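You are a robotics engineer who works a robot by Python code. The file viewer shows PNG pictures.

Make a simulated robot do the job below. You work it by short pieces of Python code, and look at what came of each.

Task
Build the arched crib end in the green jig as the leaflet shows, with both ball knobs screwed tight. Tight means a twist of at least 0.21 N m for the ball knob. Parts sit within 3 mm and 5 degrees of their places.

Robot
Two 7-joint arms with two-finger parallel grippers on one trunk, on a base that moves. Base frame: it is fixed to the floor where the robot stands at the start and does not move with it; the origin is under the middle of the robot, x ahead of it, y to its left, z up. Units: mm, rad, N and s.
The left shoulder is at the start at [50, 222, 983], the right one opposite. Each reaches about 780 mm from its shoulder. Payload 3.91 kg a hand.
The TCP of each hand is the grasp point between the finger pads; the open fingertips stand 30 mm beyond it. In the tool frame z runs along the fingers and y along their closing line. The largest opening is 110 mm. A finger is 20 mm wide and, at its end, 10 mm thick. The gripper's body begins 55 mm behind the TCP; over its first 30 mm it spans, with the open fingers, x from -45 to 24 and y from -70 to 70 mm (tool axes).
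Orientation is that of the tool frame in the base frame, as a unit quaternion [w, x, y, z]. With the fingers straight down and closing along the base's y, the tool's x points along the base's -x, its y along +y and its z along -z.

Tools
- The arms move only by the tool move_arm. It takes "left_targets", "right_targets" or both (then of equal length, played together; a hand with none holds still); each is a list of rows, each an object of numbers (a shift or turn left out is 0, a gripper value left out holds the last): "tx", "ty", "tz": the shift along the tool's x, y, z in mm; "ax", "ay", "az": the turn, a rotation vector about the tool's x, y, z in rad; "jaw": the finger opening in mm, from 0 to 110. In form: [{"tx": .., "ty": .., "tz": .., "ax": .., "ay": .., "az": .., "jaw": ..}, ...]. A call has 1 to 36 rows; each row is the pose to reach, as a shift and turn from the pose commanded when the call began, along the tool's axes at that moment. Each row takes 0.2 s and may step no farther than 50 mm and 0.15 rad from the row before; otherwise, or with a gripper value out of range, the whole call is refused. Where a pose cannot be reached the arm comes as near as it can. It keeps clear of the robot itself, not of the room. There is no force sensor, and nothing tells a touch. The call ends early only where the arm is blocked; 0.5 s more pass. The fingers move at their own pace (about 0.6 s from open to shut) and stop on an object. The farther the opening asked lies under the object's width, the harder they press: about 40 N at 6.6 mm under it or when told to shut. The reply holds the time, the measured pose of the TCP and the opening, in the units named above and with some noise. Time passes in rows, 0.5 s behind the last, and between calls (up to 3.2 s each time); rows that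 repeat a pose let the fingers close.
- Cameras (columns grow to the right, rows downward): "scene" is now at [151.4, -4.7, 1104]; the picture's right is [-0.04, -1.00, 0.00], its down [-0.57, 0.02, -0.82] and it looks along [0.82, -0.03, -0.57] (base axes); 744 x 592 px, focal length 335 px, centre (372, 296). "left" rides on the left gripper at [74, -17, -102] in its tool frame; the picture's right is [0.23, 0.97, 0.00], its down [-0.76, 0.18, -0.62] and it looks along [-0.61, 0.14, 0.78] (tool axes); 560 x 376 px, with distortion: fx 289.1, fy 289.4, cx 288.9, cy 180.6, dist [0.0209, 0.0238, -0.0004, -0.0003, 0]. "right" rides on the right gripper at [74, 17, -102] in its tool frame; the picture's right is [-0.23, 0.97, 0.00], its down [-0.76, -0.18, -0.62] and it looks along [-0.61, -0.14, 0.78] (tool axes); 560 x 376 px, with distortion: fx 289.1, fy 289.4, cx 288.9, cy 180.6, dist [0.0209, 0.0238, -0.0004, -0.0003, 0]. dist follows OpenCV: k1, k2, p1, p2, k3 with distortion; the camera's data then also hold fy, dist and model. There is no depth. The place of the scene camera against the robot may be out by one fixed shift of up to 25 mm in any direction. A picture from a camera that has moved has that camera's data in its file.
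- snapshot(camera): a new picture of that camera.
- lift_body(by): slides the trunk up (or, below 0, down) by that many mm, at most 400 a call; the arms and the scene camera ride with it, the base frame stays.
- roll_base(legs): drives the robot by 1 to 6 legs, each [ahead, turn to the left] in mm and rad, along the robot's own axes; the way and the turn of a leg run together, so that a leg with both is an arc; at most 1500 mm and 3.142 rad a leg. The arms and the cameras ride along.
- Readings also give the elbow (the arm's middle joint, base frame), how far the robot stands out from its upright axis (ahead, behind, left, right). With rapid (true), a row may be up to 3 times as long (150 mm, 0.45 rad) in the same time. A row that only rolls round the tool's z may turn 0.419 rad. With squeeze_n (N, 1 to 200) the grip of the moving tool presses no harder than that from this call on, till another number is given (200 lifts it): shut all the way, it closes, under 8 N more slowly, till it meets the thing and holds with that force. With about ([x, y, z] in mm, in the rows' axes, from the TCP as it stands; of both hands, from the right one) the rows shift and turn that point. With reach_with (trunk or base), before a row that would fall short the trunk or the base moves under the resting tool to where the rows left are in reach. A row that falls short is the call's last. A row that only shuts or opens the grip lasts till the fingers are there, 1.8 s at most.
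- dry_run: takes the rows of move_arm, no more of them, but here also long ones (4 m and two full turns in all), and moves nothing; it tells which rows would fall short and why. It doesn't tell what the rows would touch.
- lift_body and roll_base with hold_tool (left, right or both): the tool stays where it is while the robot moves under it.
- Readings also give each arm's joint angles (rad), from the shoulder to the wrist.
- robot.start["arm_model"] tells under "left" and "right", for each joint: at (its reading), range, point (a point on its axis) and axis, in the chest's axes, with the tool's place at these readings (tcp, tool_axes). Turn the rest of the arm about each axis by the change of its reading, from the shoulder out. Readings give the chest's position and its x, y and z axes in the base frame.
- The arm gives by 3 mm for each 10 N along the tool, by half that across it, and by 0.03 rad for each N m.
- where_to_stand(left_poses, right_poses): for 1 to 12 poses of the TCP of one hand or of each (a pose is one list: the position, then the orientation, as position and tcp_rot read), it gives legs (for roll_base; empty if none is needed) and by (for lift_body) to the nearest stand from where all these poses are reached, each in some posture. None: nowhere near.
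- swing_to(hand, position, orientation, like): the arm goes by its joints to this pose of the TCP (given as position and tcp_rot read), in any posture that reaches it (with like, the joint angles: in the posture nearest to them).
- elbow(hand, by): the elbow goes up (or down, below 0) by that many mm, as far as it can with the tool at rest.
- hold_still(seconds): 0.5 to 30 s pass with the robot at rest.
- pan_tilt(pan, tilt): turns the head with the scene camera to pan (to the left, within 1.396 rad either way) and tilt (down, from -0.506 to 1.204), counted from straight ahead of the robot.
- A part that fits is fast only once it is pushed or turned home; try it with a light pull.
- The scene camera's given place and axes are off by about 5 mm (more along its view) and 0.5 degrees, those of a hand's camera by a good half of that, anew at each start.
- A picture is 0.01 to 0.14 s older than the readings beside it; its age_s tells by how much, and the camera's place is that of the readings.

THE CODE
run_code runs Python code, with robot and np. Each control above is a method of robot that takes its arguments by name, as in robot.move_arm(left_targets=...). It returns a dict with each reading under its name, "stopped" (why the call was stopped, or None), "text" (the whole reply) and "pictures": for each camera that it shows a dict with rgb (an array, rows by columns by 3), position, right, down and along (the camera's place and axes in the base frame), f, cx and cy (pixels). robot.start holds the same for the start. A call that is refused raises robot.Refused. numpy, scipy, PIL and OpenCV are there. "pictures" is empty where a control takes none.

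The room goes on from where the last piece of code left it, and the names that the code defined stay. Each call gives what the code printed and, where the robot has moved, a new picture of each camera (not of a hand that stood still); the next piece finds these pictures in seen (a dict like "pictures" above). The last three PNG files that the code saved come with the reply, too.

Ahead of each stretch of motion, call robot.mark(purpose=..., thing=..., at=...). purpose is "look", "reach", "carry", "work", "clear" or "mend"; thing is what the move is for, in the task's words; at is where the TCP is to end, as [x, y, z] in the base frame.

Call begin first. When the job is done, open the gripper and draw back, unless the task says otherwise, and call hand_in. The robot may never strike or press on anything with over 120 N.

Request:
begin()

```text
The code runs in /workdir/runs/start0.
t: 0.0
left_position: [301.3, 162.0, 1112.5]
left_tcp_rot: [0.0, -0.001, 1.0, -0.001]
left_finger_gap: 110.0
left_joint angles: [2.429, 0.705, -1.511, 1.737, -0.759, 2.011, -1.895]
left_elbow: [204.5, 397.1, 1164.0]
right_position: [325.2, -99.9, 1042.4]
right_tcp_rot: [-0.001, 0.001, 1.0, 0.001]
right_finger_gap: 109.9
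right_joint angles: [2.0, 0.52, -1.19, 1.813, -1.014, 2.011, -1.646]
right_elbow: [289.7, -357.0, 1103.9]
trunk travel left (down, up): [-225.0, 257.0]
robot x, y, heading: [0.4, -0.4, -0.001]
stands out: [372.0, 293.0, 462.0, 420.0]
chest position: [-0.5, 0.4, 983.1]
chest axes: [[1.0, 0.0, 0.0], [0.0, 1.0, 0.0], [0.0, 0.0, 1.0]]
head pan, tilt: [-0.042, 0.611]
at 0 s; pictures: scene, right, left
```

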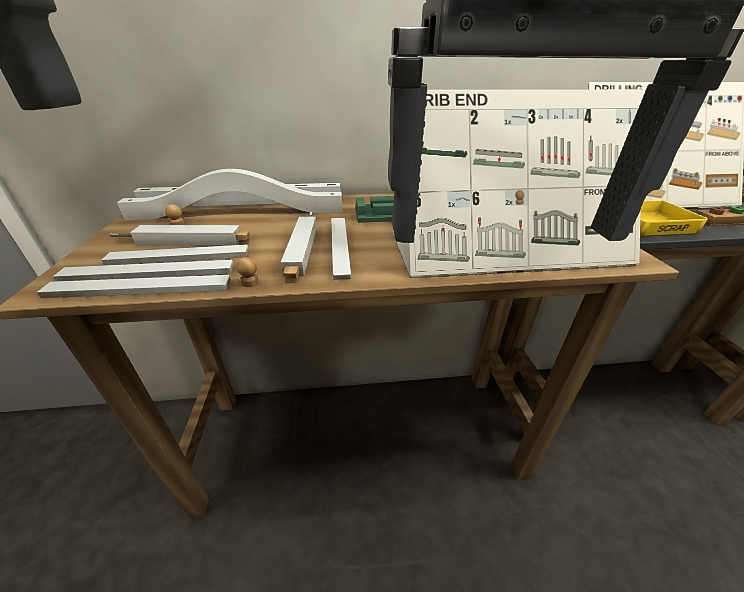

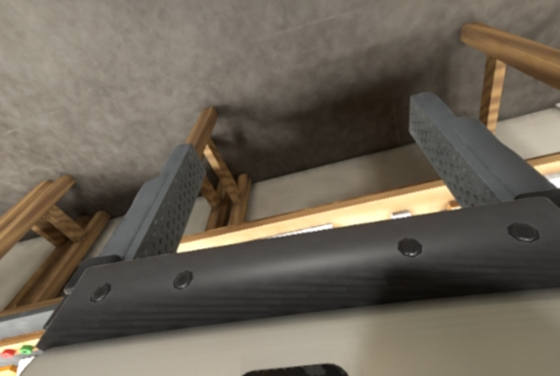

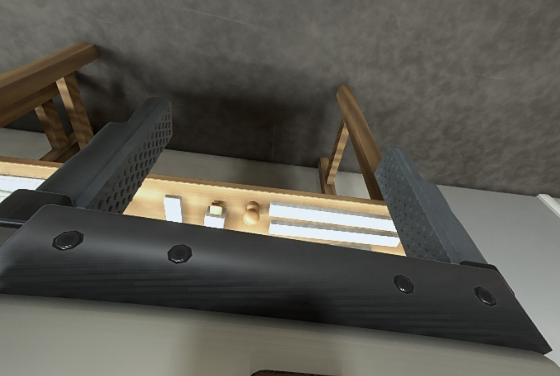

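```python
import cv2, json
from PIL import Image
print({k:v for k,v in robot.start.items() if k not in('pictures','text')})
for k,p in robot.start['pictures'].items():
    print(k,{a:b for a,b in p.items() if a!='rgb'})
def crop(img,x0,y0,x1,y1,s,name):
    c=img[y0:y1,x0:x1]
    c=cv2.resize(c,None,fx=s,fy=s,interpolation=cv2.INTER_CUBIC)
    Image.fromarray(c).save(name)
S0=robot.start['pictures']['scene']
crop(S0['rgb'],390,70,744,290,4,'a.png')
crop(S0['rgb'],20,150,400,310,4,'b.png')
print([m for m in dir(robot) if not m.startswith('_')])
```

```text
{'stopped': None, 't': 0.0, 'left_position': [301.3, 162.0, 1112.5], 'left_tcp_rot': [0.0, -0.001, 1.0, -0.001], 'left_finger_gap': 110.0, 'left_joint angles': [2.429, 0.705, -1.511, 1.737, -0.759, 2.011, -1.895], 'left_elbow': [204.5, 397.1, 1164.0], 'right_position': [325.2, -99.9, 1042.4], 'right_tcp_rot': [-0.001, 0.001, 1.0, 0.001], 'right_finger_gap': 109.9, 'right_joint angles': [2.0, 0.52, -1.19, 1.813, -1.014, 2.011, -1.646], 'right_elbow': [289.7, -357.0, 1103.9], 'trunk travel left (down, up)': [-225.0, 257.0], 'robot x, y, heading': [0.4, -0.4, -0.001], 'stands out': [372.0, 293.0, 462.0, 420.0], 'chest position': [-0.5, 0.4, 983.1], 'chest axes': [[1.0, 0.0, 0.0], [0.0, 1.0, 0.0], [0.0, 0.0, 1.0]], 'head pan, tilt': [-0.042, 0.611], 'arm_model': {'left': {'at': [2.4302, 0.70546, -1.51128, 1.73678, -0.75887, 2.00992, -1.89578], 'range': [[-1.15192, 2.96706], [-0.40143, 2.56563], [-2.56563, 2.56563], [0.03491, 2.51327], [-2.86234, 2.86234], [-2.00713, 2.00713], [-3.00197, 3.00197]], 'point': [[50.0, 157.8, 0.0], [50.0, 222.2, 0.0], [94.4, 280.1, 51.5], [205.5, 400.0, 182.2], [243.3, 331.3, 234.6], [300.1, 163.6, 318.2], [300.1, 163.5, 263.2]], 'axis': [[0.0, -1.0, 0.0], [-0.7575, 0.0, 0.6529], [-0.497, -0.6484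, -0.5767], [0.7813, -0.0453, -0.6225], [-0.2901, 0.8567, -0.4265], [0.9472, 0.3207, -0.0002], [-0.0003, 0.0015, 1.0]], 'slides': [False, False, False, False, False, False, False], 'tcp': [300.1, 163.3, 128.2], 'tool_axes': [[-1.0, -0.0014, -0.0003], [-0.0014, 1.0, -0.0015], [0.0003, -0.0015, -1.0]]}, 'right': {'at': [2.00015, 0.52081, -1.19101, 1.81375, -1.01404, 2.00992, -1.64619], 'range': [[-1.15192, 2.96706], [-0.40143, 2.56563], [-2.56563, 2.56563], [0.03491, 2.51327], [-2.86234, 2.86234], [-2.00713, 2.00713], [-3.00197, 3.00197]], 'point': [[50.0, -157.8, 0.0], [50.0, -222.2, 0.0], [120.4, -266.7, 32.2], [290.0, -354.2, 118.0], [312.9, -276.9, 166.9], [326.3, -100.3, 250.6], [326.3, -100.2, 195.6]], 'axis': [[0.0, -1.0, 0.0], [0.4162, 0.0, -0.9093], [0.7887, -0.4976, 0.361], [-0.5543, -0.3216, 0.7677], [0.0684, 0.9016, 0.4271], [-0.9971, 0.0756, 0.0], [0.0002, 0.0021, -1.0]], 'slides': [False, False, False, False, False, False, False], 'tcp': [326.4, -99.9, 60.6], 'tool_axes': [[-1.0, 0.0003, -0.0001], [0.0003, 1.0, 0.0021], [0.0002, 0.0021, -1.0]]}}}
scene {'position': array([ 151.4,   -4.7, 1104. ]), 'right': array([-0.042 , -0.9991,  0.    ]), 'down': array([-0.5731,  0.0241, -0.8192]), 'along': array([ 0.8184, -0.0344, -0.5736]), 'f': 335.4, 'cx': 372.0, 'cy': 296.0, 'age_s': 0.041}
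right {'position': array([ 252.8,  -82.8, 1148.1]), 'right': array([0.2267, 0.974 , 0.0031]), 'down': array([ 0.7606, -0.179 ,  0.6241]), 'along': array([ 0.6084, -0.1393, -0.7813]), 'f': 289.1, 'cx': 288.9, 'cy': 180.6, 'fy': 289.4, 'dist': array([ 0.0209,  0.0238, -0.0004, -0.0003,  0.    ]), 'model': 'radial', 'age_s': 0.021}
left {'position': array([ 227.2,  145.8, 1212.8]), 'right': array([-2.304e-01,  9.731e-01, -5.000e-04]), 'down': array([0.7605, 0.1804, 0.6237]), 'along': array([ 0.6071,  0.1433, -0.7817]), 'f': 289.1, 'cx': 288.9, 'cy': 180.6, 'fy': 289.4, 'dist': array([ 0.0209,  0.0238, -0.0004, -0.0003,  0.    ]), 'model': 'radial', 'age_s': 0.023}
['Refused', 'start']
at 0 s; pictures: a.png, b.png
```

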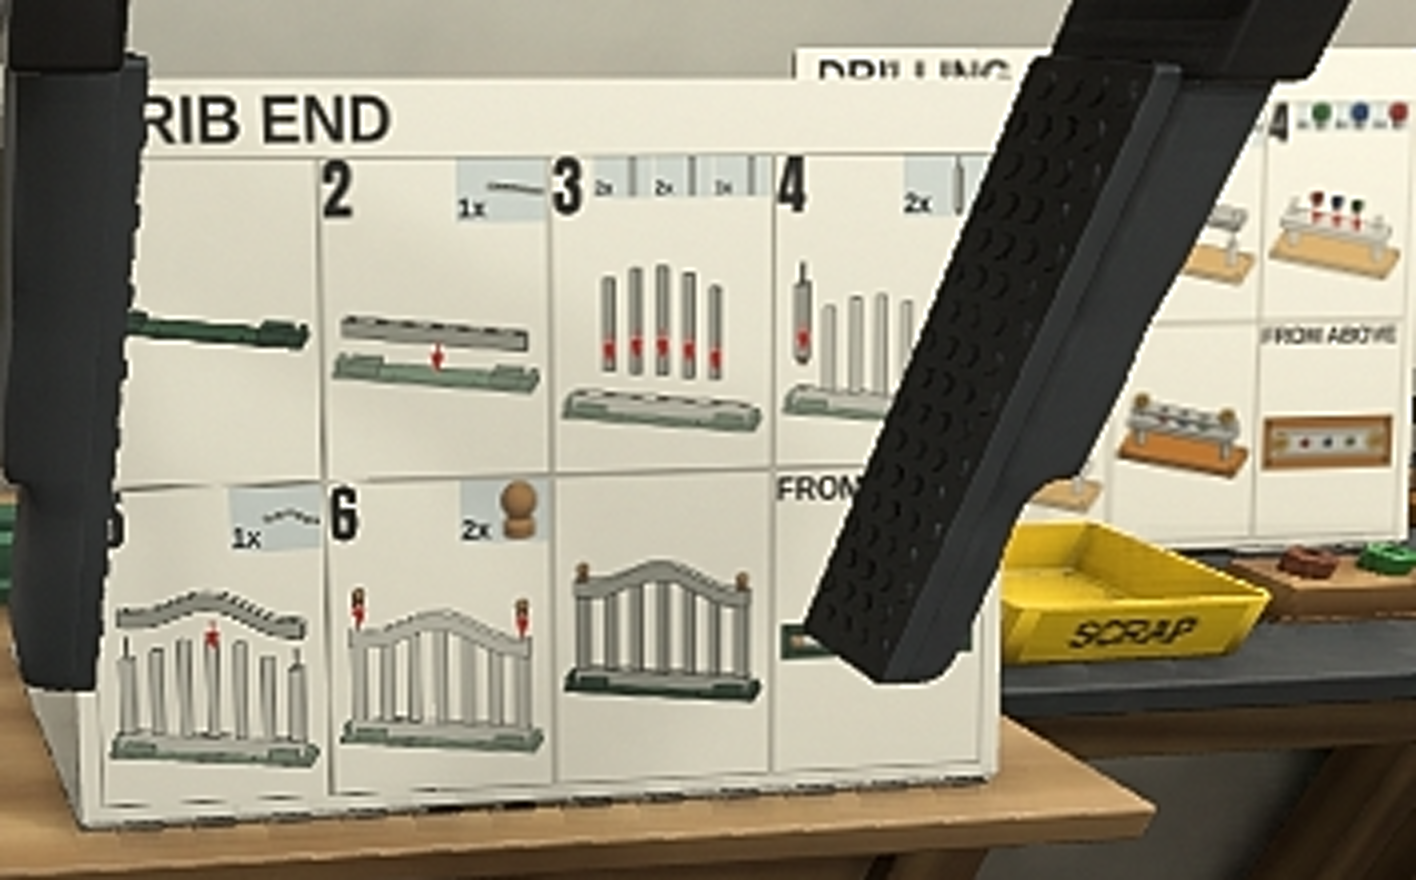

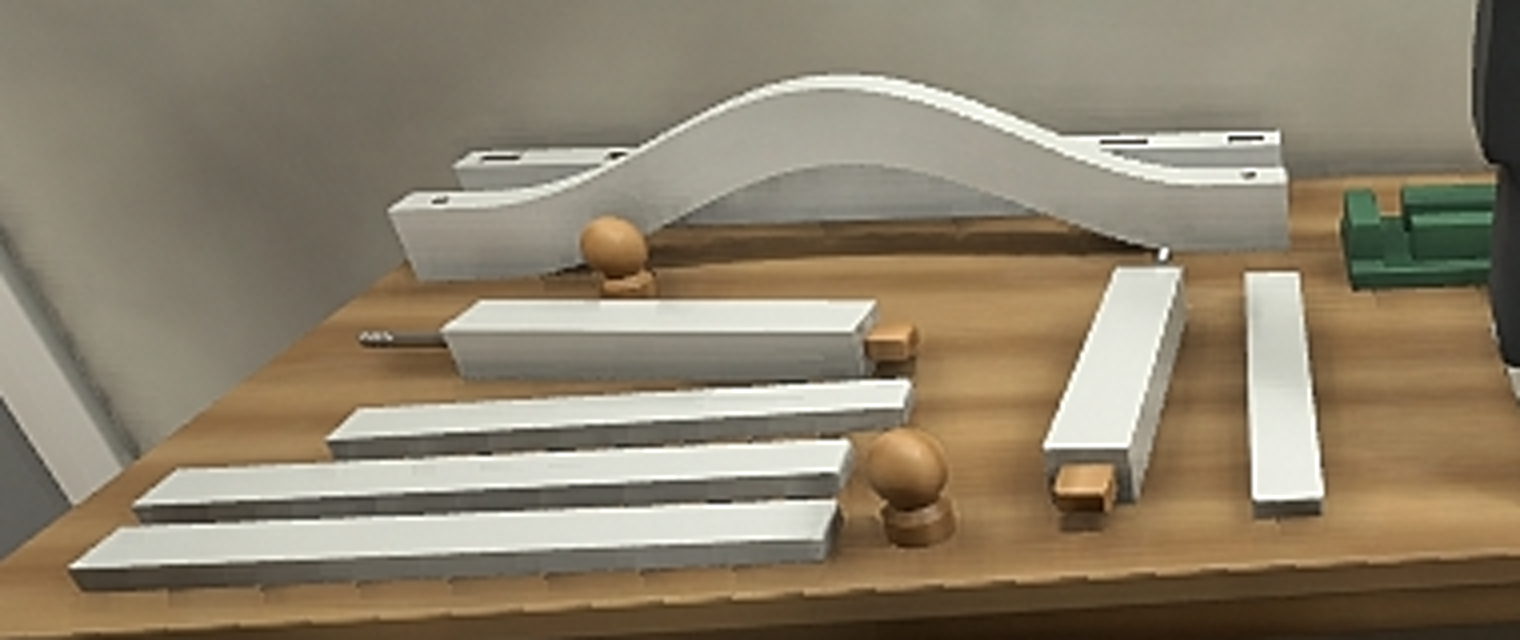

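```python
from scipy.spatial.transform import Rotation as Rot
np.set_printoptions(precision=3,suppress=True,linewidth=160)
def ray(P,u,v):
    if 'dist' in P:
        K=np.array([[P['f'],0,P['cx']],[0,P['fy'],P['cy']],[0,0,1]])
        x,y=cv2.undistortPoints(np.array([[[u,v]]],float),K,np.array(P['dist']))[0,0]
    else:
        x=(u-P['cx'])/P['f'];y=(v-P['cy'])/P['f']
    d=P['right']*x+P['down']*y+P['along']
    return np.array(P['position'],float),d/np.linalg.norm(d)
def proj(P,X):
    X=np.atleast_2d(np.array(X,float))-P['position']
    c=np.stack([X@P['right'],X@P['down'],X@P['along']],1)
    x=c[:,0]/c[:,2];y=c[:,1]/c[:,2]
    if 'dist' in P:
        k1,k2,p1,p2,k3=P['dist'];r2=x*x+y*y;s=1+k1*r2+k2*r2**2+k3*r2**3
        x,y=x*s+2*p1*x*y+p2*(r2+2*x*x),y*s+p1*(r2+2*y*y)+2*p2*x*y
    return np.stack([P['cx']+P['f']*x,P['cy']+P.get('fy',P['f'])*y],1)
def onz(P,u,v,z):
    o,d=ray(P,u,v);return o+d*(z-o[2])/d[2]
def onplane(P,u,v,p,n):
    o,d=ray(P,u,v);return o+d*((np.array(p)-o)@n)/(d@n)
def tri(*obs):
    A=np.zeros((3,3));b=np.zeros(3);rs=[]
    for P,u,v in obs:
        o,d=ray(P,u,v);M=np.eye(3)-np.outer(d,d);A+=M;b+=M@o;rs.append((o,M))
    X=np.linalg.solve(A,b)
    return X,[round(float(np.linalg.norm(M@(X-o))),1) for o,M in rs]
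L0=robot.start['pictures']['left'];R0=robot.start['pictures']['right']
crop(L0['rgb'],120,160,420,280,5,'a.png')
print(tri((S0,247,267),(L0,253,216)))
print(onz(S0,196,518,0),onz(S0,522,478,0),onz(S0,226,409,0),onz(S0,480,388,0))
```

```text
(array([608.348, 169.069, 843.924]), [0.1, 0.1])
[607.62  495.765   0.   ] [ 681.245 -512.333    0.   ] [987.717 526.288   0.   ] [1047.088 -488.038    0.   ]
at 0 s; pictures: a.png
```

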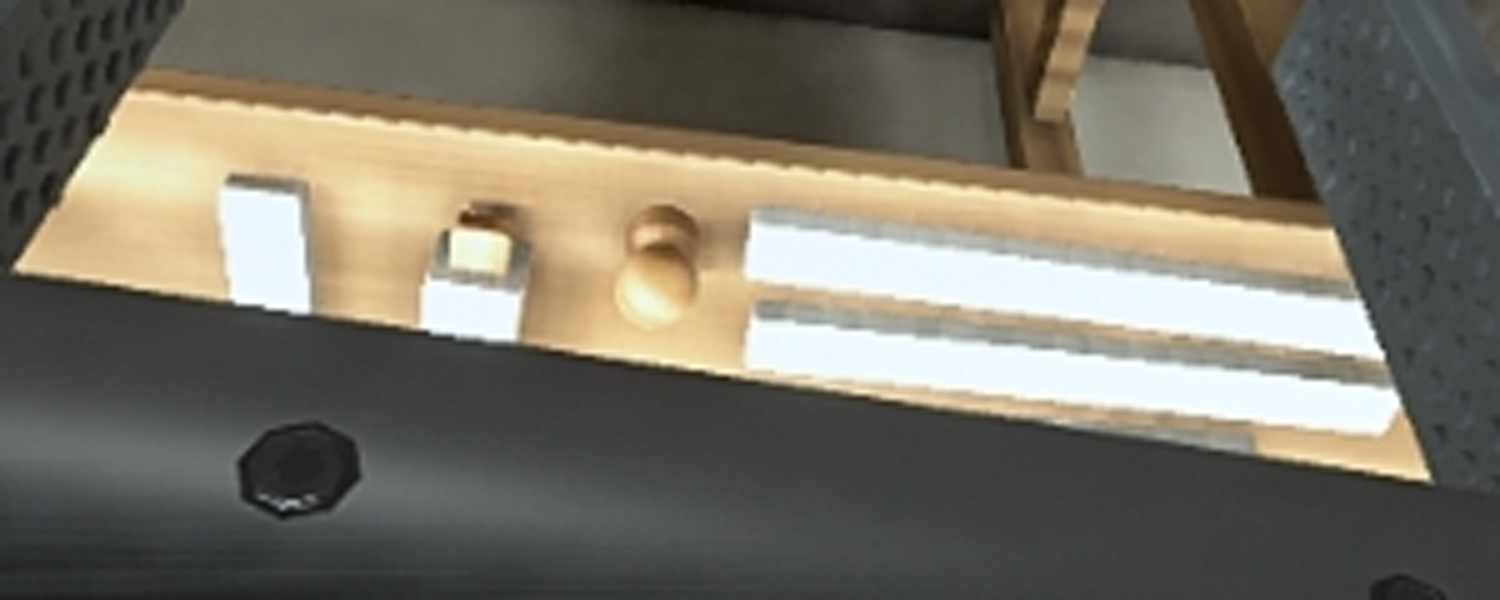

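```python
print(tri((S0,333.3,274.5),(L0,164.5,197)), tri((S0,350.7,274.2),(L0,181,198)))
print(tri((S0,229,275),(L0,269.5,215.5)),tri((S0,227,283),(L0,270,205)))
zt=812
for n,(u,v) in dict(tabFL=(0,311),tabFR=(679,272),tabBL=(112,222),tabB=(350,195),leafL=(410,277),leafR=(640,265),jig=(358,222),archL=(124,220),archR=(342,212),slatF=(38,297),slatF2=(227,289),post1=(136,244),post1b=(237,244),post2=(284,274),slat4=(334,279),slat4b=(332,221)).items():
    print(n,onz(S0,u,v,zt))
```

```text
(array([573.106,  28.256, 857.398]), [9.4, 9.4]) (array([655.958,  18.898, 790.153]), [10.0, 10.0])
(array([614.558, 201.034, 827.968]), [1.6, 1.6]) (array([587.365, 196.062, 829.462]), [0.6, 0.6])
tabFL [553.033 509.596 812.   ]
tabFR [ 616.896 -543.715  812.   ]
tabBL [877.875 541.44  812.   ]
tabB [1039.01    16.627  812.   ]
leafL [620.039 -87.206 812.   ]
leafR [ 642.761 -494.386  812.   ]
jig [854.978  -3.224 812.   ]
archL [888.463 521.304 812.   ]
archR [916.751  34.079 812.   ]
slatF [586.588 482.236 812.   ]
slatF2 [596.622 203.622 812.   ]
post1 [763.921 430.017 812.   ]
post1b [755.652 233.302 812.   ]
post2 [638.386 122.328 812.   ]
slat4 [619.084  37.872 812.   ]
slat4b [863.093  54.658 812.   ]
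at 0 s; pictures: none, as the robot has not moved
```

```python
robot.mark(purpose="look",thing="green jig and leaflet",at=[325,-100,1292])
r=robot.lift_body(by=250)
r=robot.pan_tilt(pan=0.0,tilt=0.95)
print(r['text'])
```

```text
t: 4.9
left_position: [300.6, 164.2, 1361.2]
left_tcp_rot: [0.0, -0.001, 1.0, -0.001]
left_finger_gap: 110.0
left_joint angles: [2.433, 0.705, -1.513, 1.733, -0.757, 2.011, -1.897]
left_elbow: [203.0, 400.5, 1416.8]
right_position: [325.8, -99.9, 1294.6]
right_tcp_rot: [-0.001, 0.001, 1.0, 0.001]
right_finger_gap: 109.9
right_joint angles: [2.0, 0.52, -1.189, 1.812, -1.014, 2.012, -1.646]
right_elbow: [292.1, -354.4, 1351.8]
trunk travel left (down, up): [-475.0, 7.0]
robot x, y, heading: [0.4, -0.4, -0.001]
stands out: [372.0, 293.0, 462.0, 420.0]
chest position: [0.6, -1.2, 1231.8]
chest axes: [[1.0, 0.0, 0.0], [0.0, 1.0, 0.0], [0.0, 0.0, 1.0]]
head pan, tilt: [0.0, 0.951]
at 5 s; pictures: scene, right, left
```

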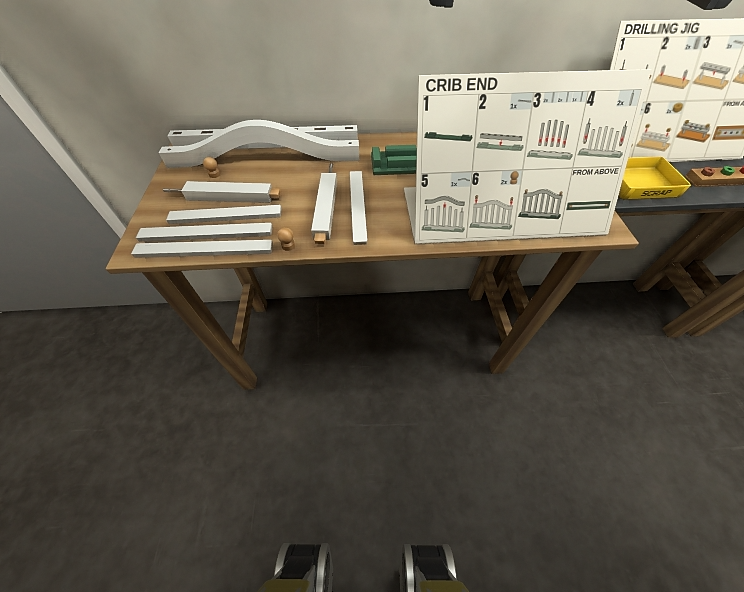

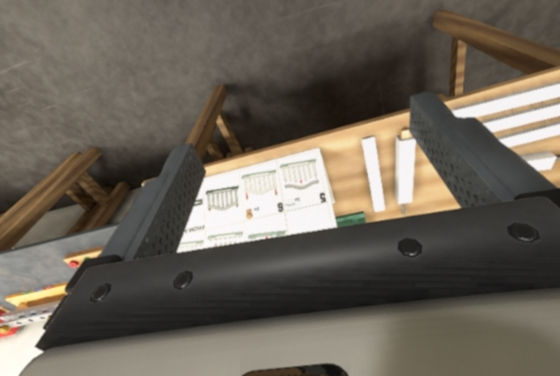

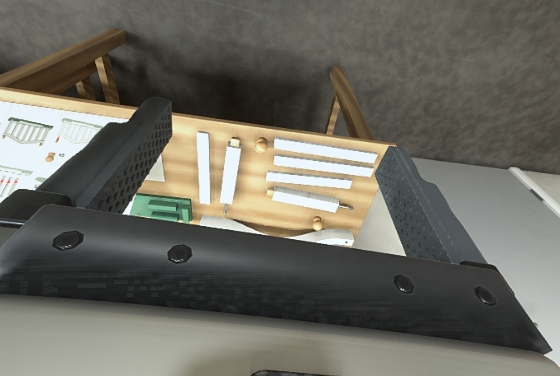

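```python
S1=seen['scene'];L1=seen['left'];R1=seen['right']
print({a:b for a,b in S1.items() if a!='rgb'})
crop(S1['rgb'],400,60,660,255,5,'a.png')
crop(S1['rgb'],120,105,430,275,5,'b.png')
crop(L1['rgb'],110,110,410,260,5,'c.png')
print(tri((S0,410,277),(S1,415.5,243.5)),tri((S0,640,265),(S1,608,235)),tri((S0,679,272),(S1,638,243)))
print(tri((S0,247,267),(S1,285,235)))
print(onz(S1,300,545,100),onz(S1,428,545,100))
```

```text
{'position': array([ 129.3,   -0. , 1318.4]), 'right': array([-0.001, -1.   ,  0.   ]), 'down': array([-0.814,  0.001, -0.581]), 'along': array([ 0.581, -0.   , -0.814]), 'f': 335.4, 'cx': 372.0, 'cy': 296.0, 'age_s': 0.033}
(array([635.686, -91.5  , 802.127]), [1.5, 1.5]) (array([ 664.101, -516.212,  799.126]), [0.4, 0.4]) (array([ 643.829, -575.308,  794.96 ]), [0.3, 0.3])
(array([632.31 , 178.305, 830.311]), [0.2, 0.2])
[107.171 210.084 100.   ] [ 106.872 -163.32   100.   ]
at 5 s; pictures: a.png, b.png, c.png
```

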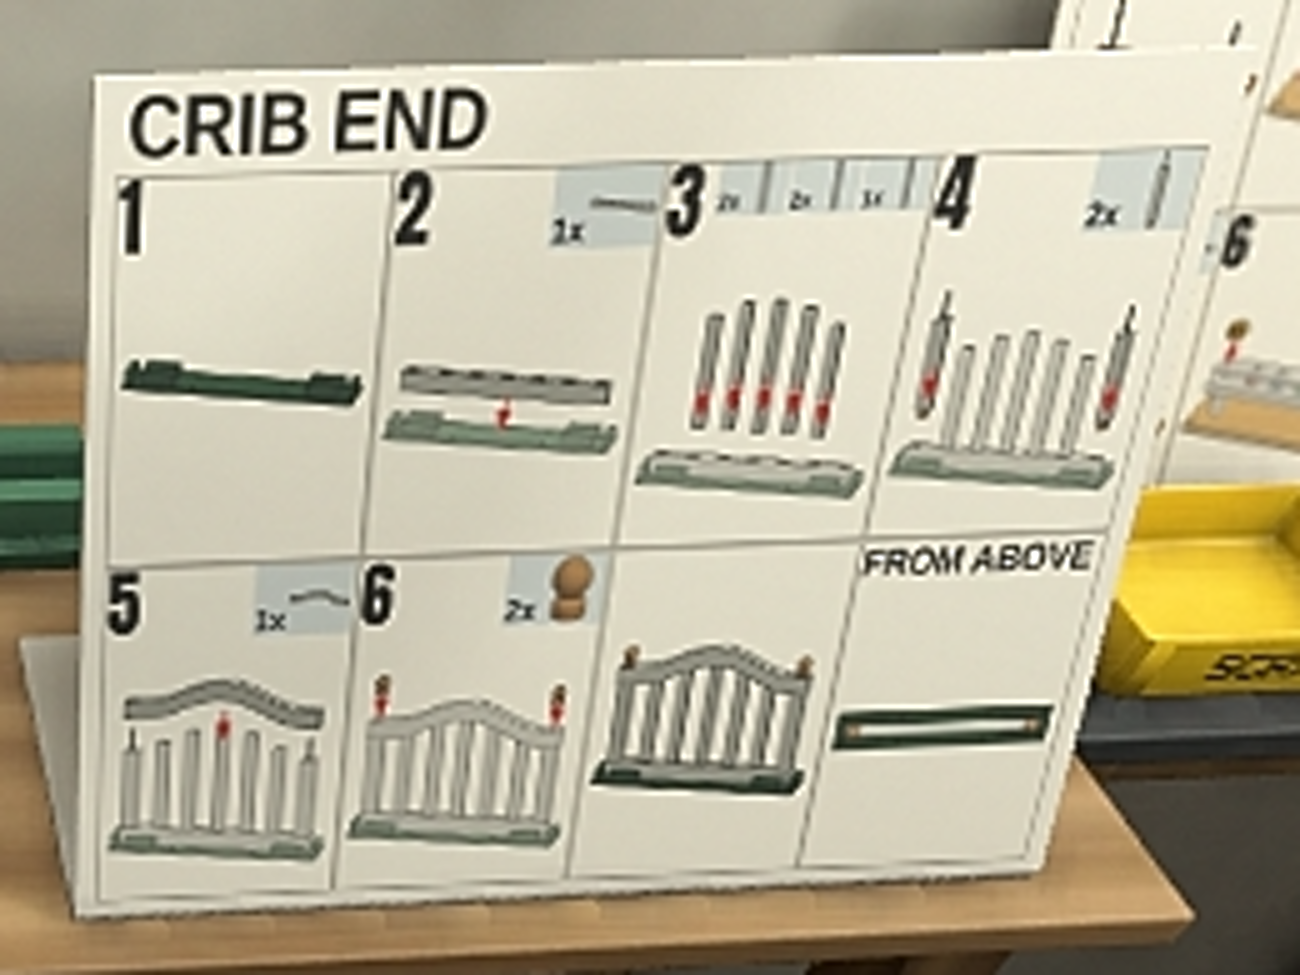

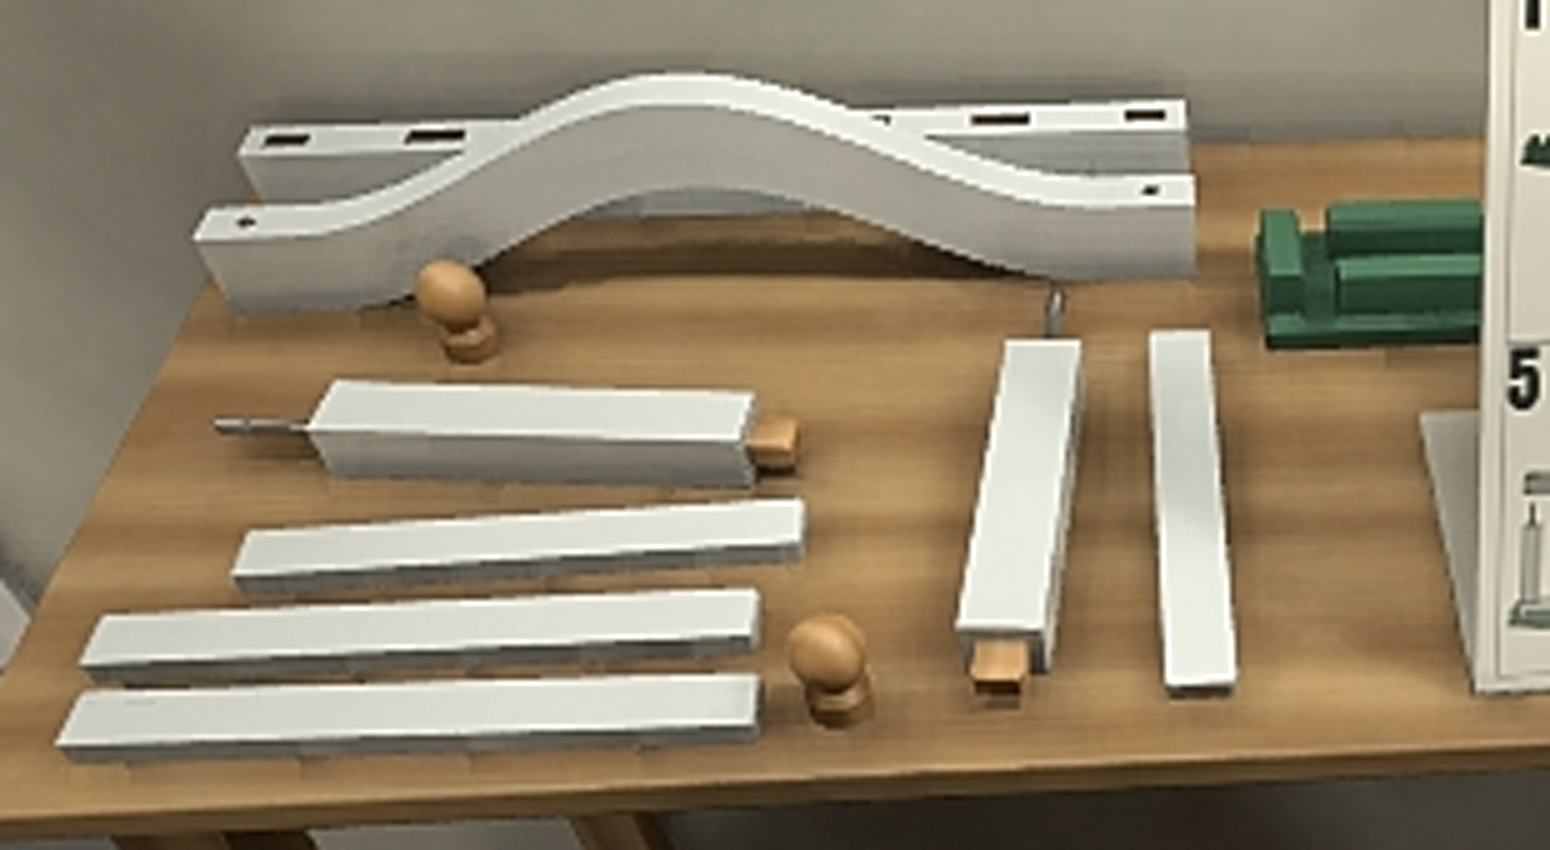

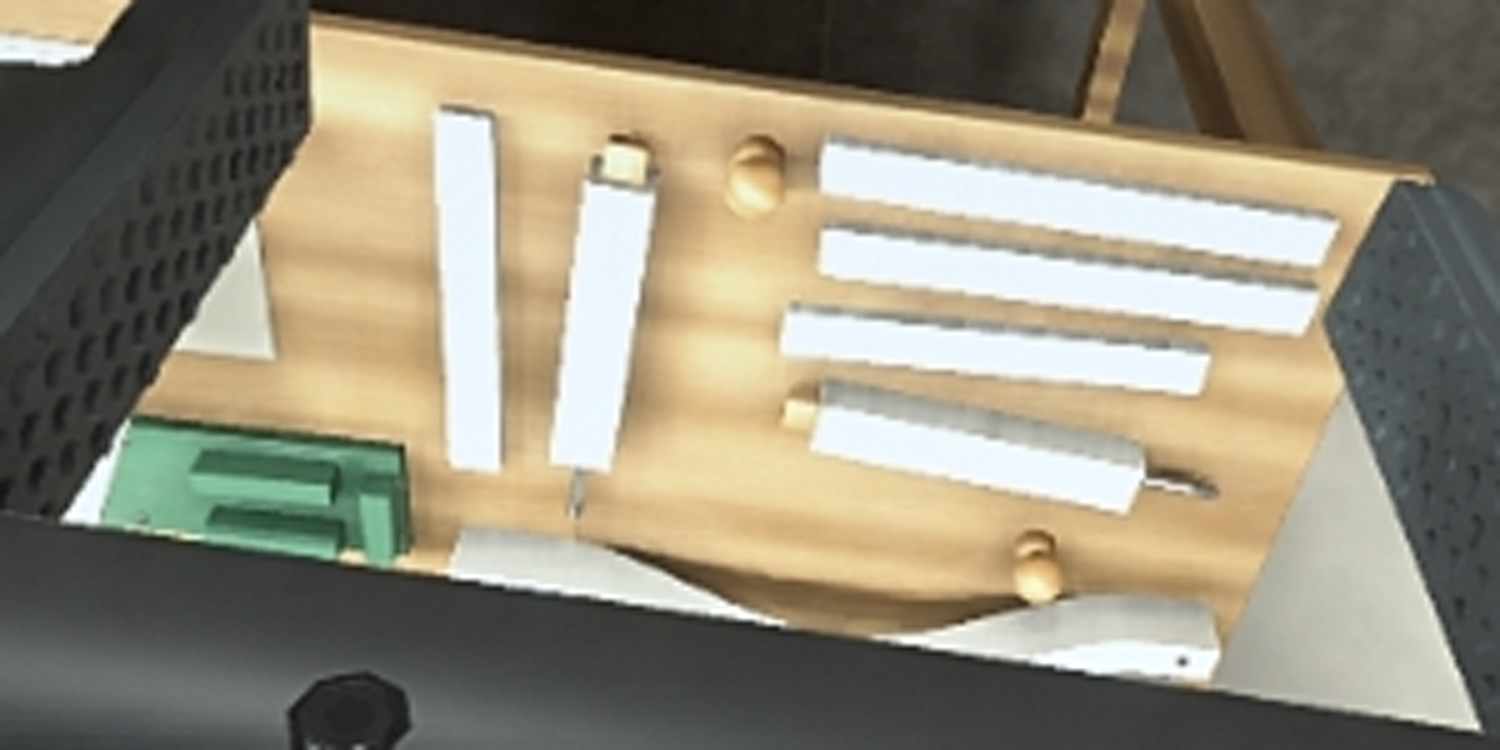

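```python
zt=798
def c1(u,v): return 120+u/5,105+v/5
for n,(u,v,h) in dict(railLb=(250,128,50),railLf=(238,153,50),railRb=(1185,99,50),railRf=(1186,128,50),archLf=(193,238,50),archRf=(1194,205,50),archRfb=(1195,274,0),archLfb=(232,313,0),jigFL=(1268,350,0),leafBack=(1420,413,2),s1L=(57,745,14),s1R=(756,720,14),s2L=(80,665,14),s2R=(756,633,14),s3L=(233,574,14),s3R=(804,537,14),s4n=(1166,686,14),s4f=(1150,333,14),p2n=(957,627,35),p2f=(1005,341,35),p1L=(308,430,35),p1R=(740,440,35)).items():
    print(n,onz(S1,*c1(u,v),zt+h))
print(tri((S1,419,75),(S0,421,90)))
# top of leaflet
print(tri((S1,422.5,95.5),(S0,419,110)), tri((S1,478.5,94.5),(S0,470,109)))
print(onz(S1,107,269,zt),onz(S1,638,243,zt),onz(S1,400,133,zt))
import inspect
d=robot.dry_run(left_targets=[dict(tx=-100,tz=100)])
print(d)
```

```text
railLb [1006.711  536.924  848.   ]
railLf [981.871 534.53  848.   ]
railRb [1036.169   40.05   848.   ]
railRf [1006.313   38.763  848.   ]
archLf [903.115 529.023 848.   ]
archRf [932.297  32.866 848.   ]
archRfb [950.705  34.339 798.   ]
archLfb [915.668 539.068 798.   ]
jigFL [883.075  -4.641 798.   ]
leafBack [828.596 -79.523 800.   ]
s1L [596.646 489.976 812.   ]
s1R [610.335 207.509 812.   ]
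s2L [642.373 499.269 812.   ]
s2R [661.445 216.4   812.   ]
s3L [698.865 454.569 812.   ]
s3R [723.174 205.468 812.   ]
s4n [629.663  39.05  812.   ]
s4f [877.055  55.01  812.   ]
p2n [642.845 124.929 833.   ]
p2f [839.659 122.336 833.   ]
p1L [772.042 435.742 833.   ]
p1R [764.669 236.511 833.   ]
(array([ 771.188,  -94.728, 1068.358]), [13.8, 13.8])
(array([ 763.868,  -98.177, 1040.095]), [8.2, 8.2]) (array([ 771.228, -191.379, 1039.669]), [0.4, 0.4])
[568.632 535.836 798.   ] [ 640.619 -572.116  798.   ] [1086.131  -82.463  798.   ]
{'stopped': None, 'text': 'every row is in reach', 'every row is in reach': '', 'pictures': {}}
at 5 s; pictures: scene
```

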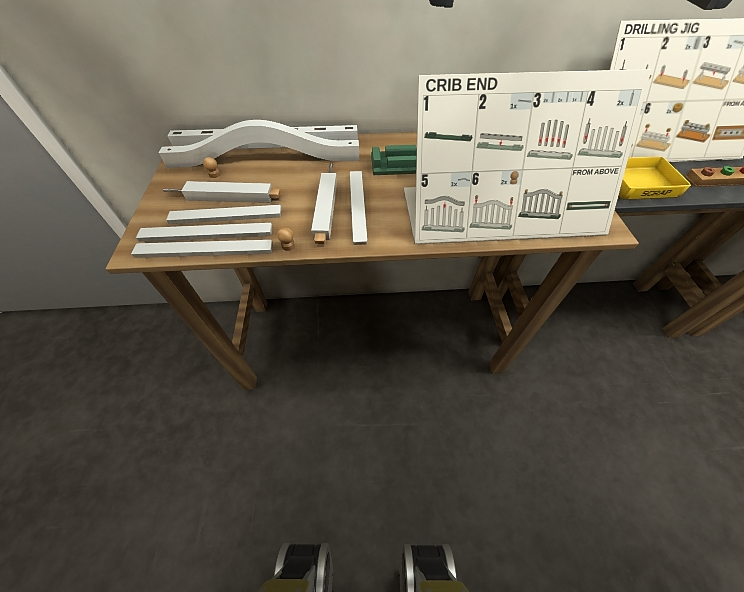

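```python
print(onz(S1,400,290,0),onz(S1,200,303,0))
robot.mark(purpose="look",thing="room between trunk and table",at=[325,-100,1294])
r=robot.pan_tilt(pan=0.0,tilt=1.2)
```

```text
[1107.126 -137.688   -0.   ] [1030.86   818.074    0.   ]
at 6 s; pictures: scene
```

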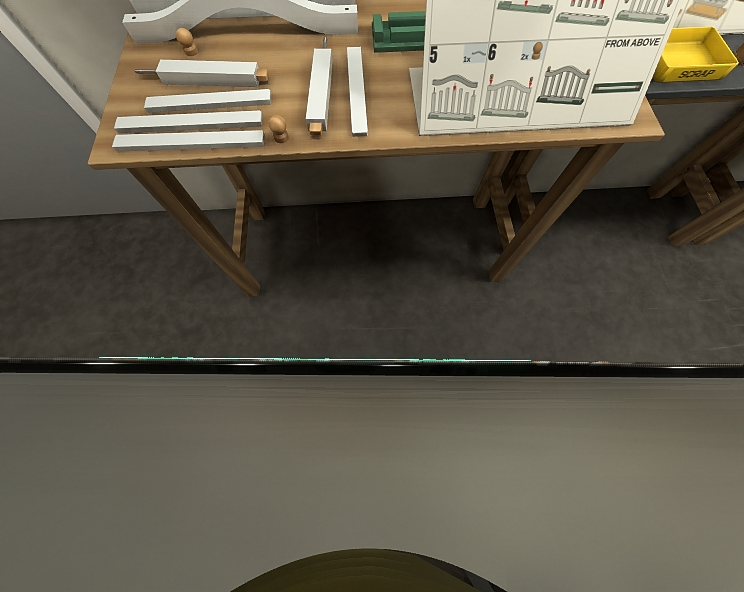

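```python
S2=seen['scene']
robot.mark(purpose="reach",thing="bottom rail",at=[800,0,1361])
r=robot.roll_base(legs=[[260,0],[205,-0.4]])
print(r['text'])
r=robot.pan_tilt(pan=0.55,tilt=0.95)
print(r['text'])
```

```text
t: 13.5
left_position: [765.3, 26.6, 1360.8]
left_tcp_rot: [-0.001, 0.166, 0.986, -0.001]
left_finger_gap: 110.0
left_joint angles: [2.431, 0.703, -1.511, 1.733, -0.757, 2.012, -1.897]
left_elbow: [754.7, 282.1, 1415.5]
right_position: [702.6, -230.0, 1293.6]
right_tcp_rot: [0.0, 0.167, 0.986, 0.001]
right_finger_gap: 109.9
right_joint angles: [2.0, 0.52, -1.189, 1.812, -1.012, 2.012, -1.646]
right_elbow: [584.9, -459.9, 1351.9]
trunk travel left (down, up): [-474.0, 9.0]
robot x, y, heading: [430.9, -27.3, -0.334]
stands out: [372.0, 293.0, 462.0, 420.0]
chest position: [429.0, -29.3, 1231.5]
chest axes: [[0.9445, -0.3286, 0.0], [0.3286, 0.9445, 0.0], [0.0, 0.0, 1.0]]
head pan, tilt: [0.0, 1.201]
stopped in leg 2: the robot was blocked (the scanner: something stands in the base's way); the commanded pose is now the measured one
t: 14.7
left_position: [765.3, 26.6, 1360.8]
left_tcp_rot: [-0.001, 0.166, 0.986, -0.001]
left_finger_gap: 110.0
left_joint angles: [2.431, 0.703, -1.511, 1.733, -0.757, 2.012, -1.897]
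left_elbow: [754.7, 282.1, 1415.5]
right_position: [702.6, -230.0, 1293.6]
right_tcp_rot: [0.0, 0.167, 0.986, 0.001]
right_finger_gap: 109.9
right_joint angles: [2.0, 0.52, -1.189, 1.812, -1.012, 2.012, -1.646]
right_elbow: [584.9, -459.9, 1351.9]
trunk travel left (down, up): [-474.0, 9.0]
robot x, y, heading: [430.9, -27.3, -0.334]
stands out: [372.0, 293.0, 462.0, 420.0]
chest position: [429.0, -29.3, 1231.5]
chest axes: [[0.9445, -0.3286, 0.0], [0.3286, 0.9445, 0.0], [0.0, 0.0, 1.0]]
head pan, tilt: [0.403, 1.014]
cut short: leg 1
at 15 s; pictures: scene, right, left
```

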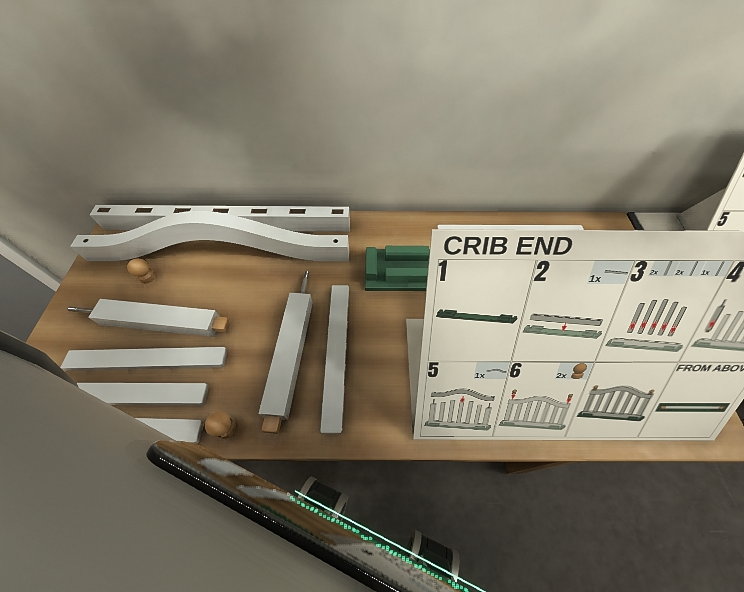

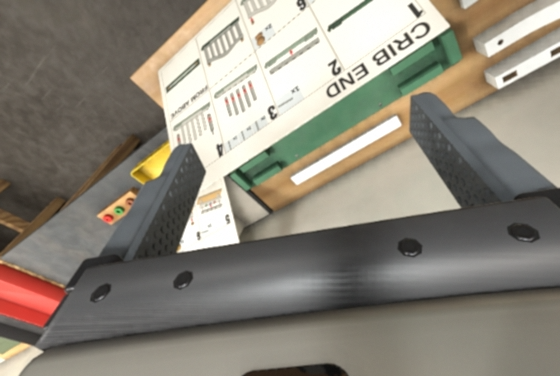

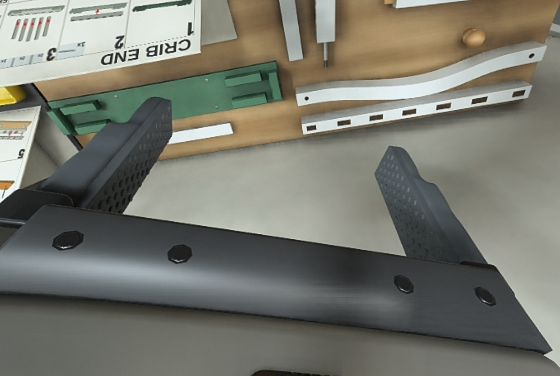

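```python
S3=seen['scene'];L3=seen['left'];R3=seen['right']
print({a:b for a,b in S3.items() if a!='rgb'})
def cropg(P,x0,y0,x1,y1,s,name,step=10,pts=None,lines=None,gain=1.0):
    img=P['rgb'] if isinstance(P,dict) else P
    M=np.array([[s,0,(0.5-x0)*s-0.5],[0,s,(0.5-y0)*s-0.5]],float)
    c=cv2.warpAffine(img,M,(int((x1-x0)*s),int((y1-y0)*s)),flags=cv2.INTER_CUBIC)
    if gain!=1.0: c=np.clip(c.astype(float)*gain,0,255).astype(np.uint8)
    c=np.ascontiguousarray(c)
    f=lambda u,v:((u+0.5-x0)*s-0.5,(v+0.5-y0)*s-0.5)
    if step:
        for u in range((x0//step+1)*step,x1,step):
            X=int(round(f(u,0)[0]));cv2.line(c,(X,0),(X,8),(255,255,0),1)
            if u%(2*step)==0: cv2.putText(c,str(u),(X-12,20),0,0.4,(255,255,0),1)
        for v in range((y0//step+1)*step,y1,step):
            Y=int(round(f(0,v)[1]));cv2.line(c,(0,Y),(8,Y),(255,255,0),1)
            if v%(2*step)==0: cv2.putText(c,str(v),(10,Y+4),0,0.4,(255,255,0),1)
    if lines is not None:
        for ln in lines:
            col=ln[2] if len(ln)>2 else (255,0,0)
            t=np.linspace(0,1,8)[:,None];q=proj(P,np.array(ln[0])*(1-t)+np.array(ln[1])*t)
            q=np.array([f(*a) for a in q])
            if np.abs(q).max()<1e5: cv2.polylines(c,[np.round(q*16).astype(np.int32)],False,col,1,cv2.LINE_AA,4)
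    if pts is not None:
        for q in proj(P,pts):
            X,Y=f(*q);cv2.circle(c,(int(X*16),int(Y*16)),40,(255,0,255),1,cv2.LINE_AA,4)
    Image.fromarray(c).save(name)
cropg(S3,50,190,450,460,4,'a.png')
cropg(L3,20,0,560,170,3,'b.png')
cropg(R3,200,0,560,220,4,'c.png')
```

```text
{'position': array([ 549.8,  -36.2, 1312.8]), 'right': array([ 0.069, -0.998,  0.   ]), 'down': array([-0.847, -0.058, -0.528]), 'along': array([ 0.527,  0.036, -0.849]), 'f': 335.4, 'cx': 372.0, 'cy': 296.0, 'age_s': 0.052}
at 15 s; pictures: a.png, b.png, c.png
```

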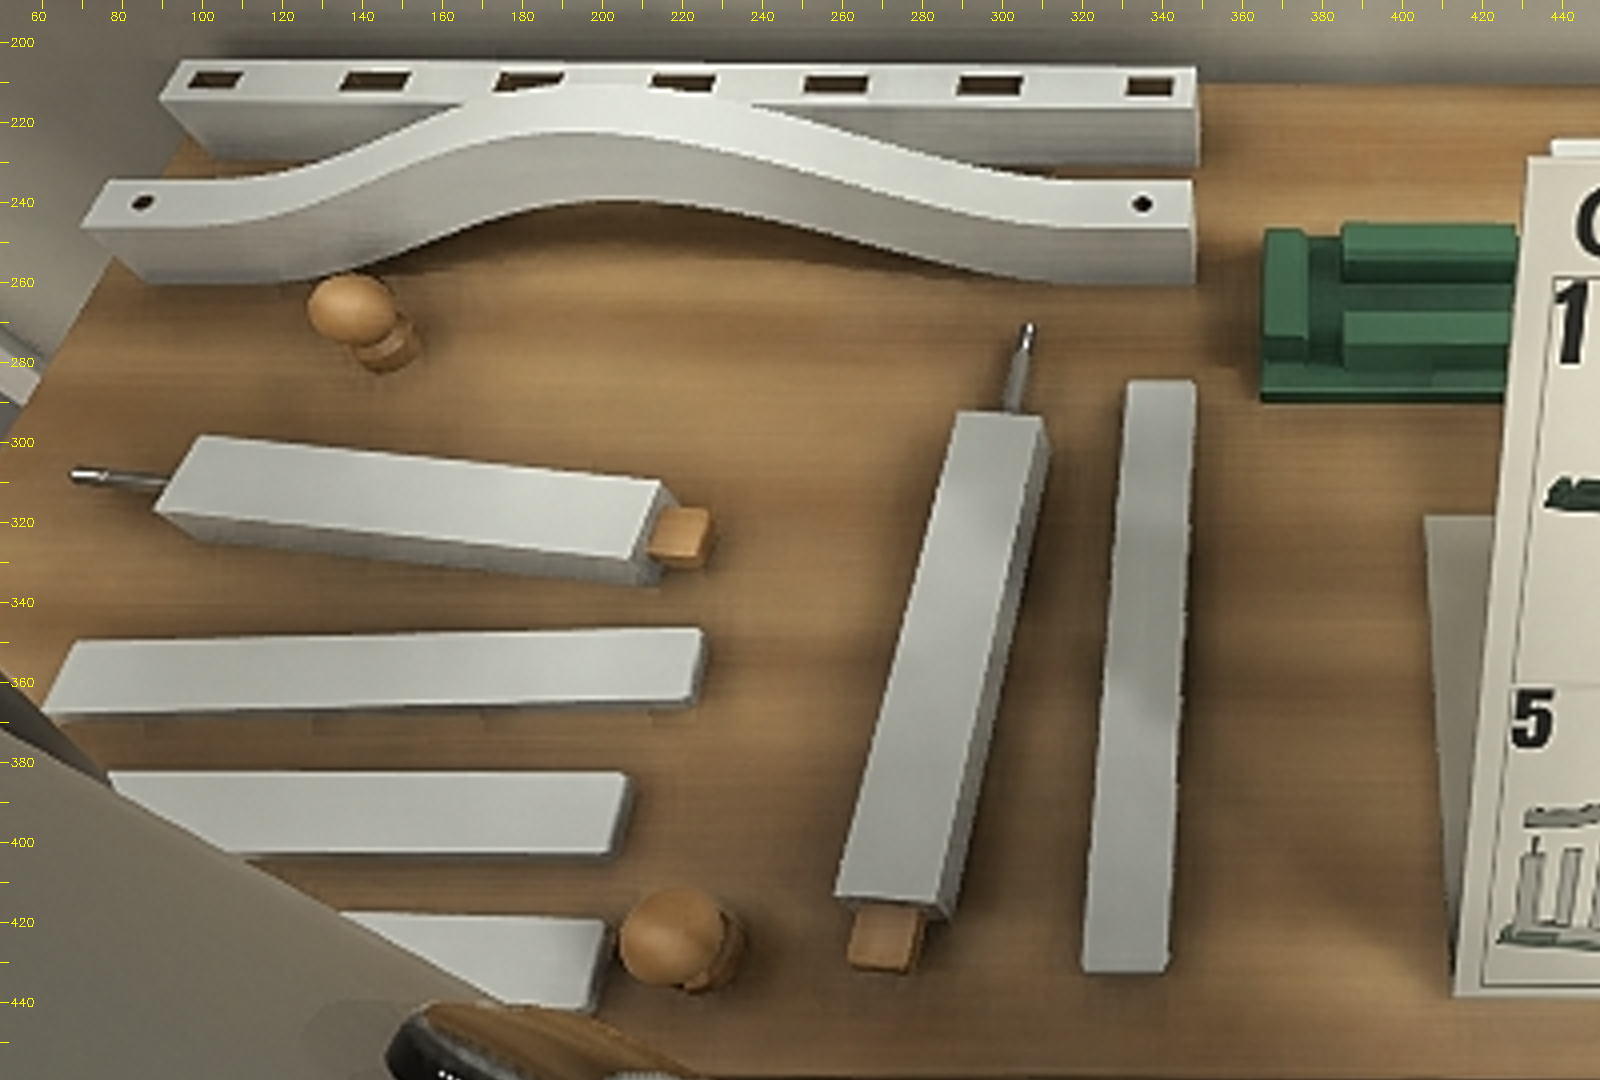

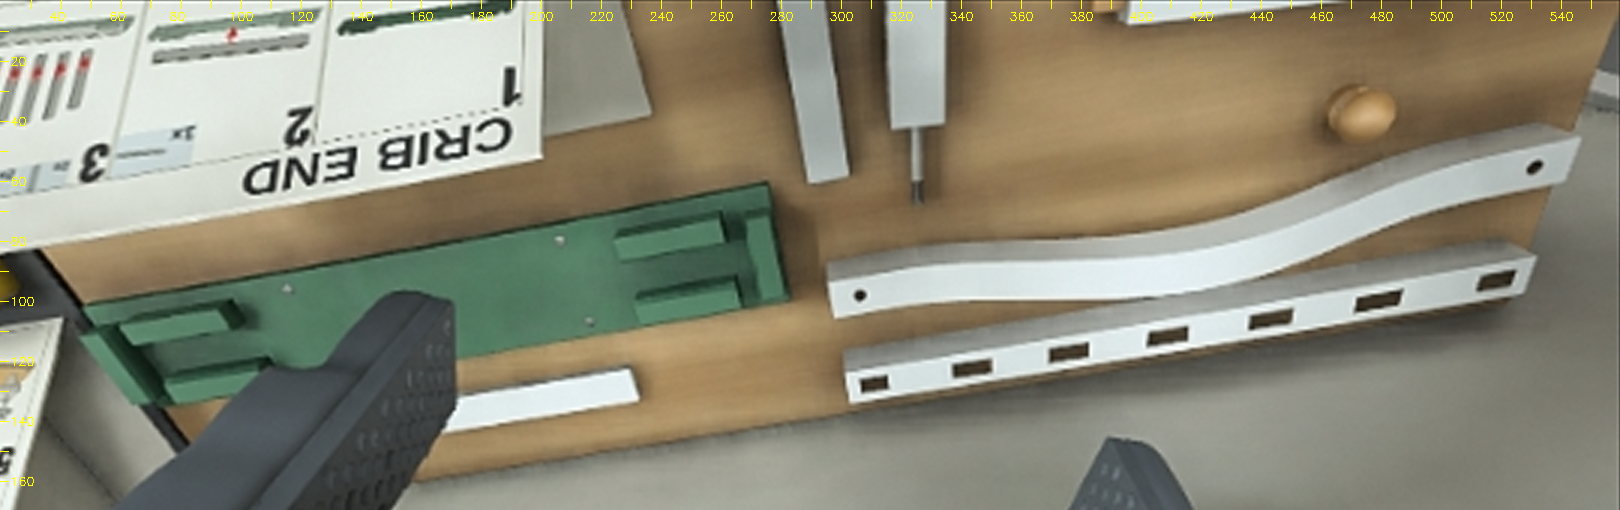

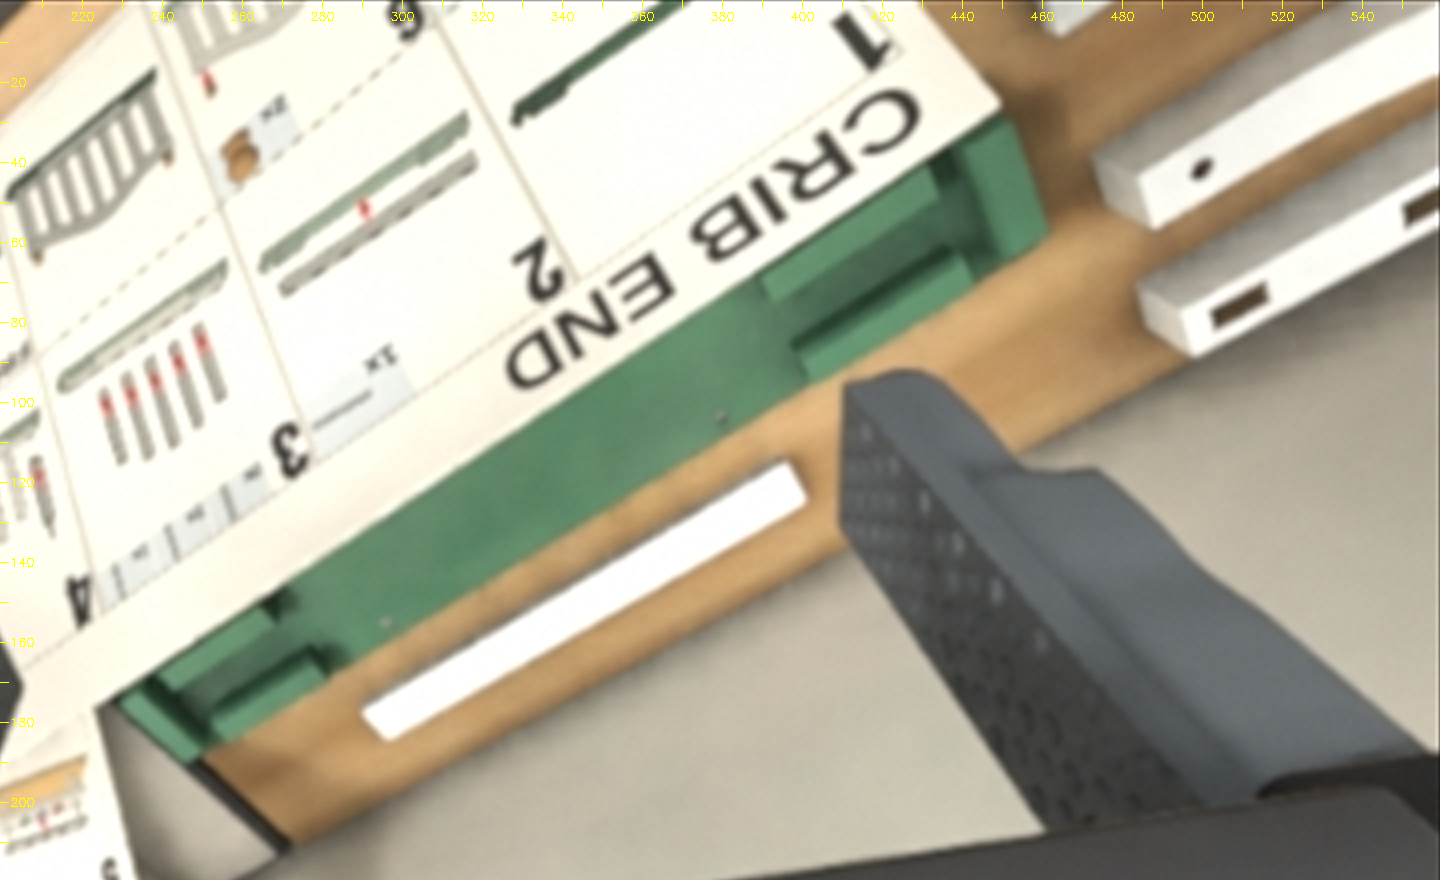

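```python
import time
for i in range(4):
    r=robot.snapshot(camera='left')
    p=r['pictures']['left']
    print(p['position'],repr(p['right'].tolist()),p['along'].tolist(),r.get('left_position'),r.get('left_tcp_rot'),r.get('left_joint angles'),r.get('chest position'),r.get('t'))
for i in range(3):
    r=robot.snapshot(camera='scene')
    p=r['pictures']['scene']
    print(p['position'],p['along'].tolist())
print(r['text'])
```

```text
[ 690.9   35.5 1462.7] [0.1042, 0.9946, -0.0011] [0.619, -0.0656, -0.7827] None None None None None
[ 690.9   35.5 1462.7] [0.1042, 0.9946, -0.0011] [0.619, -0.0656, -0.7827] None None None None None
[ 690.9   35.5 1462.7] [0.1042, 0.9946, -0.0011] [0.619, -0.0656, -0.7827] None None None None None
[ 690.9   35.5 1462.7] [0.1042, 0.9946, -0.0011] [0.619, -0.0656, -0.7827] None None None None None
[ 549.8  -36.2 1312.8] [0.5266, 0.0362, -0.8494]
[ 549.8  -36.2 1312.8] [0.5266, 0.0362, -0.8494]
[ 549.8  -36.2 1312.8] [0.5266, 0.0362, -0.8494]
taken
at 15 s; pictures: none, as the robot has not moved
```

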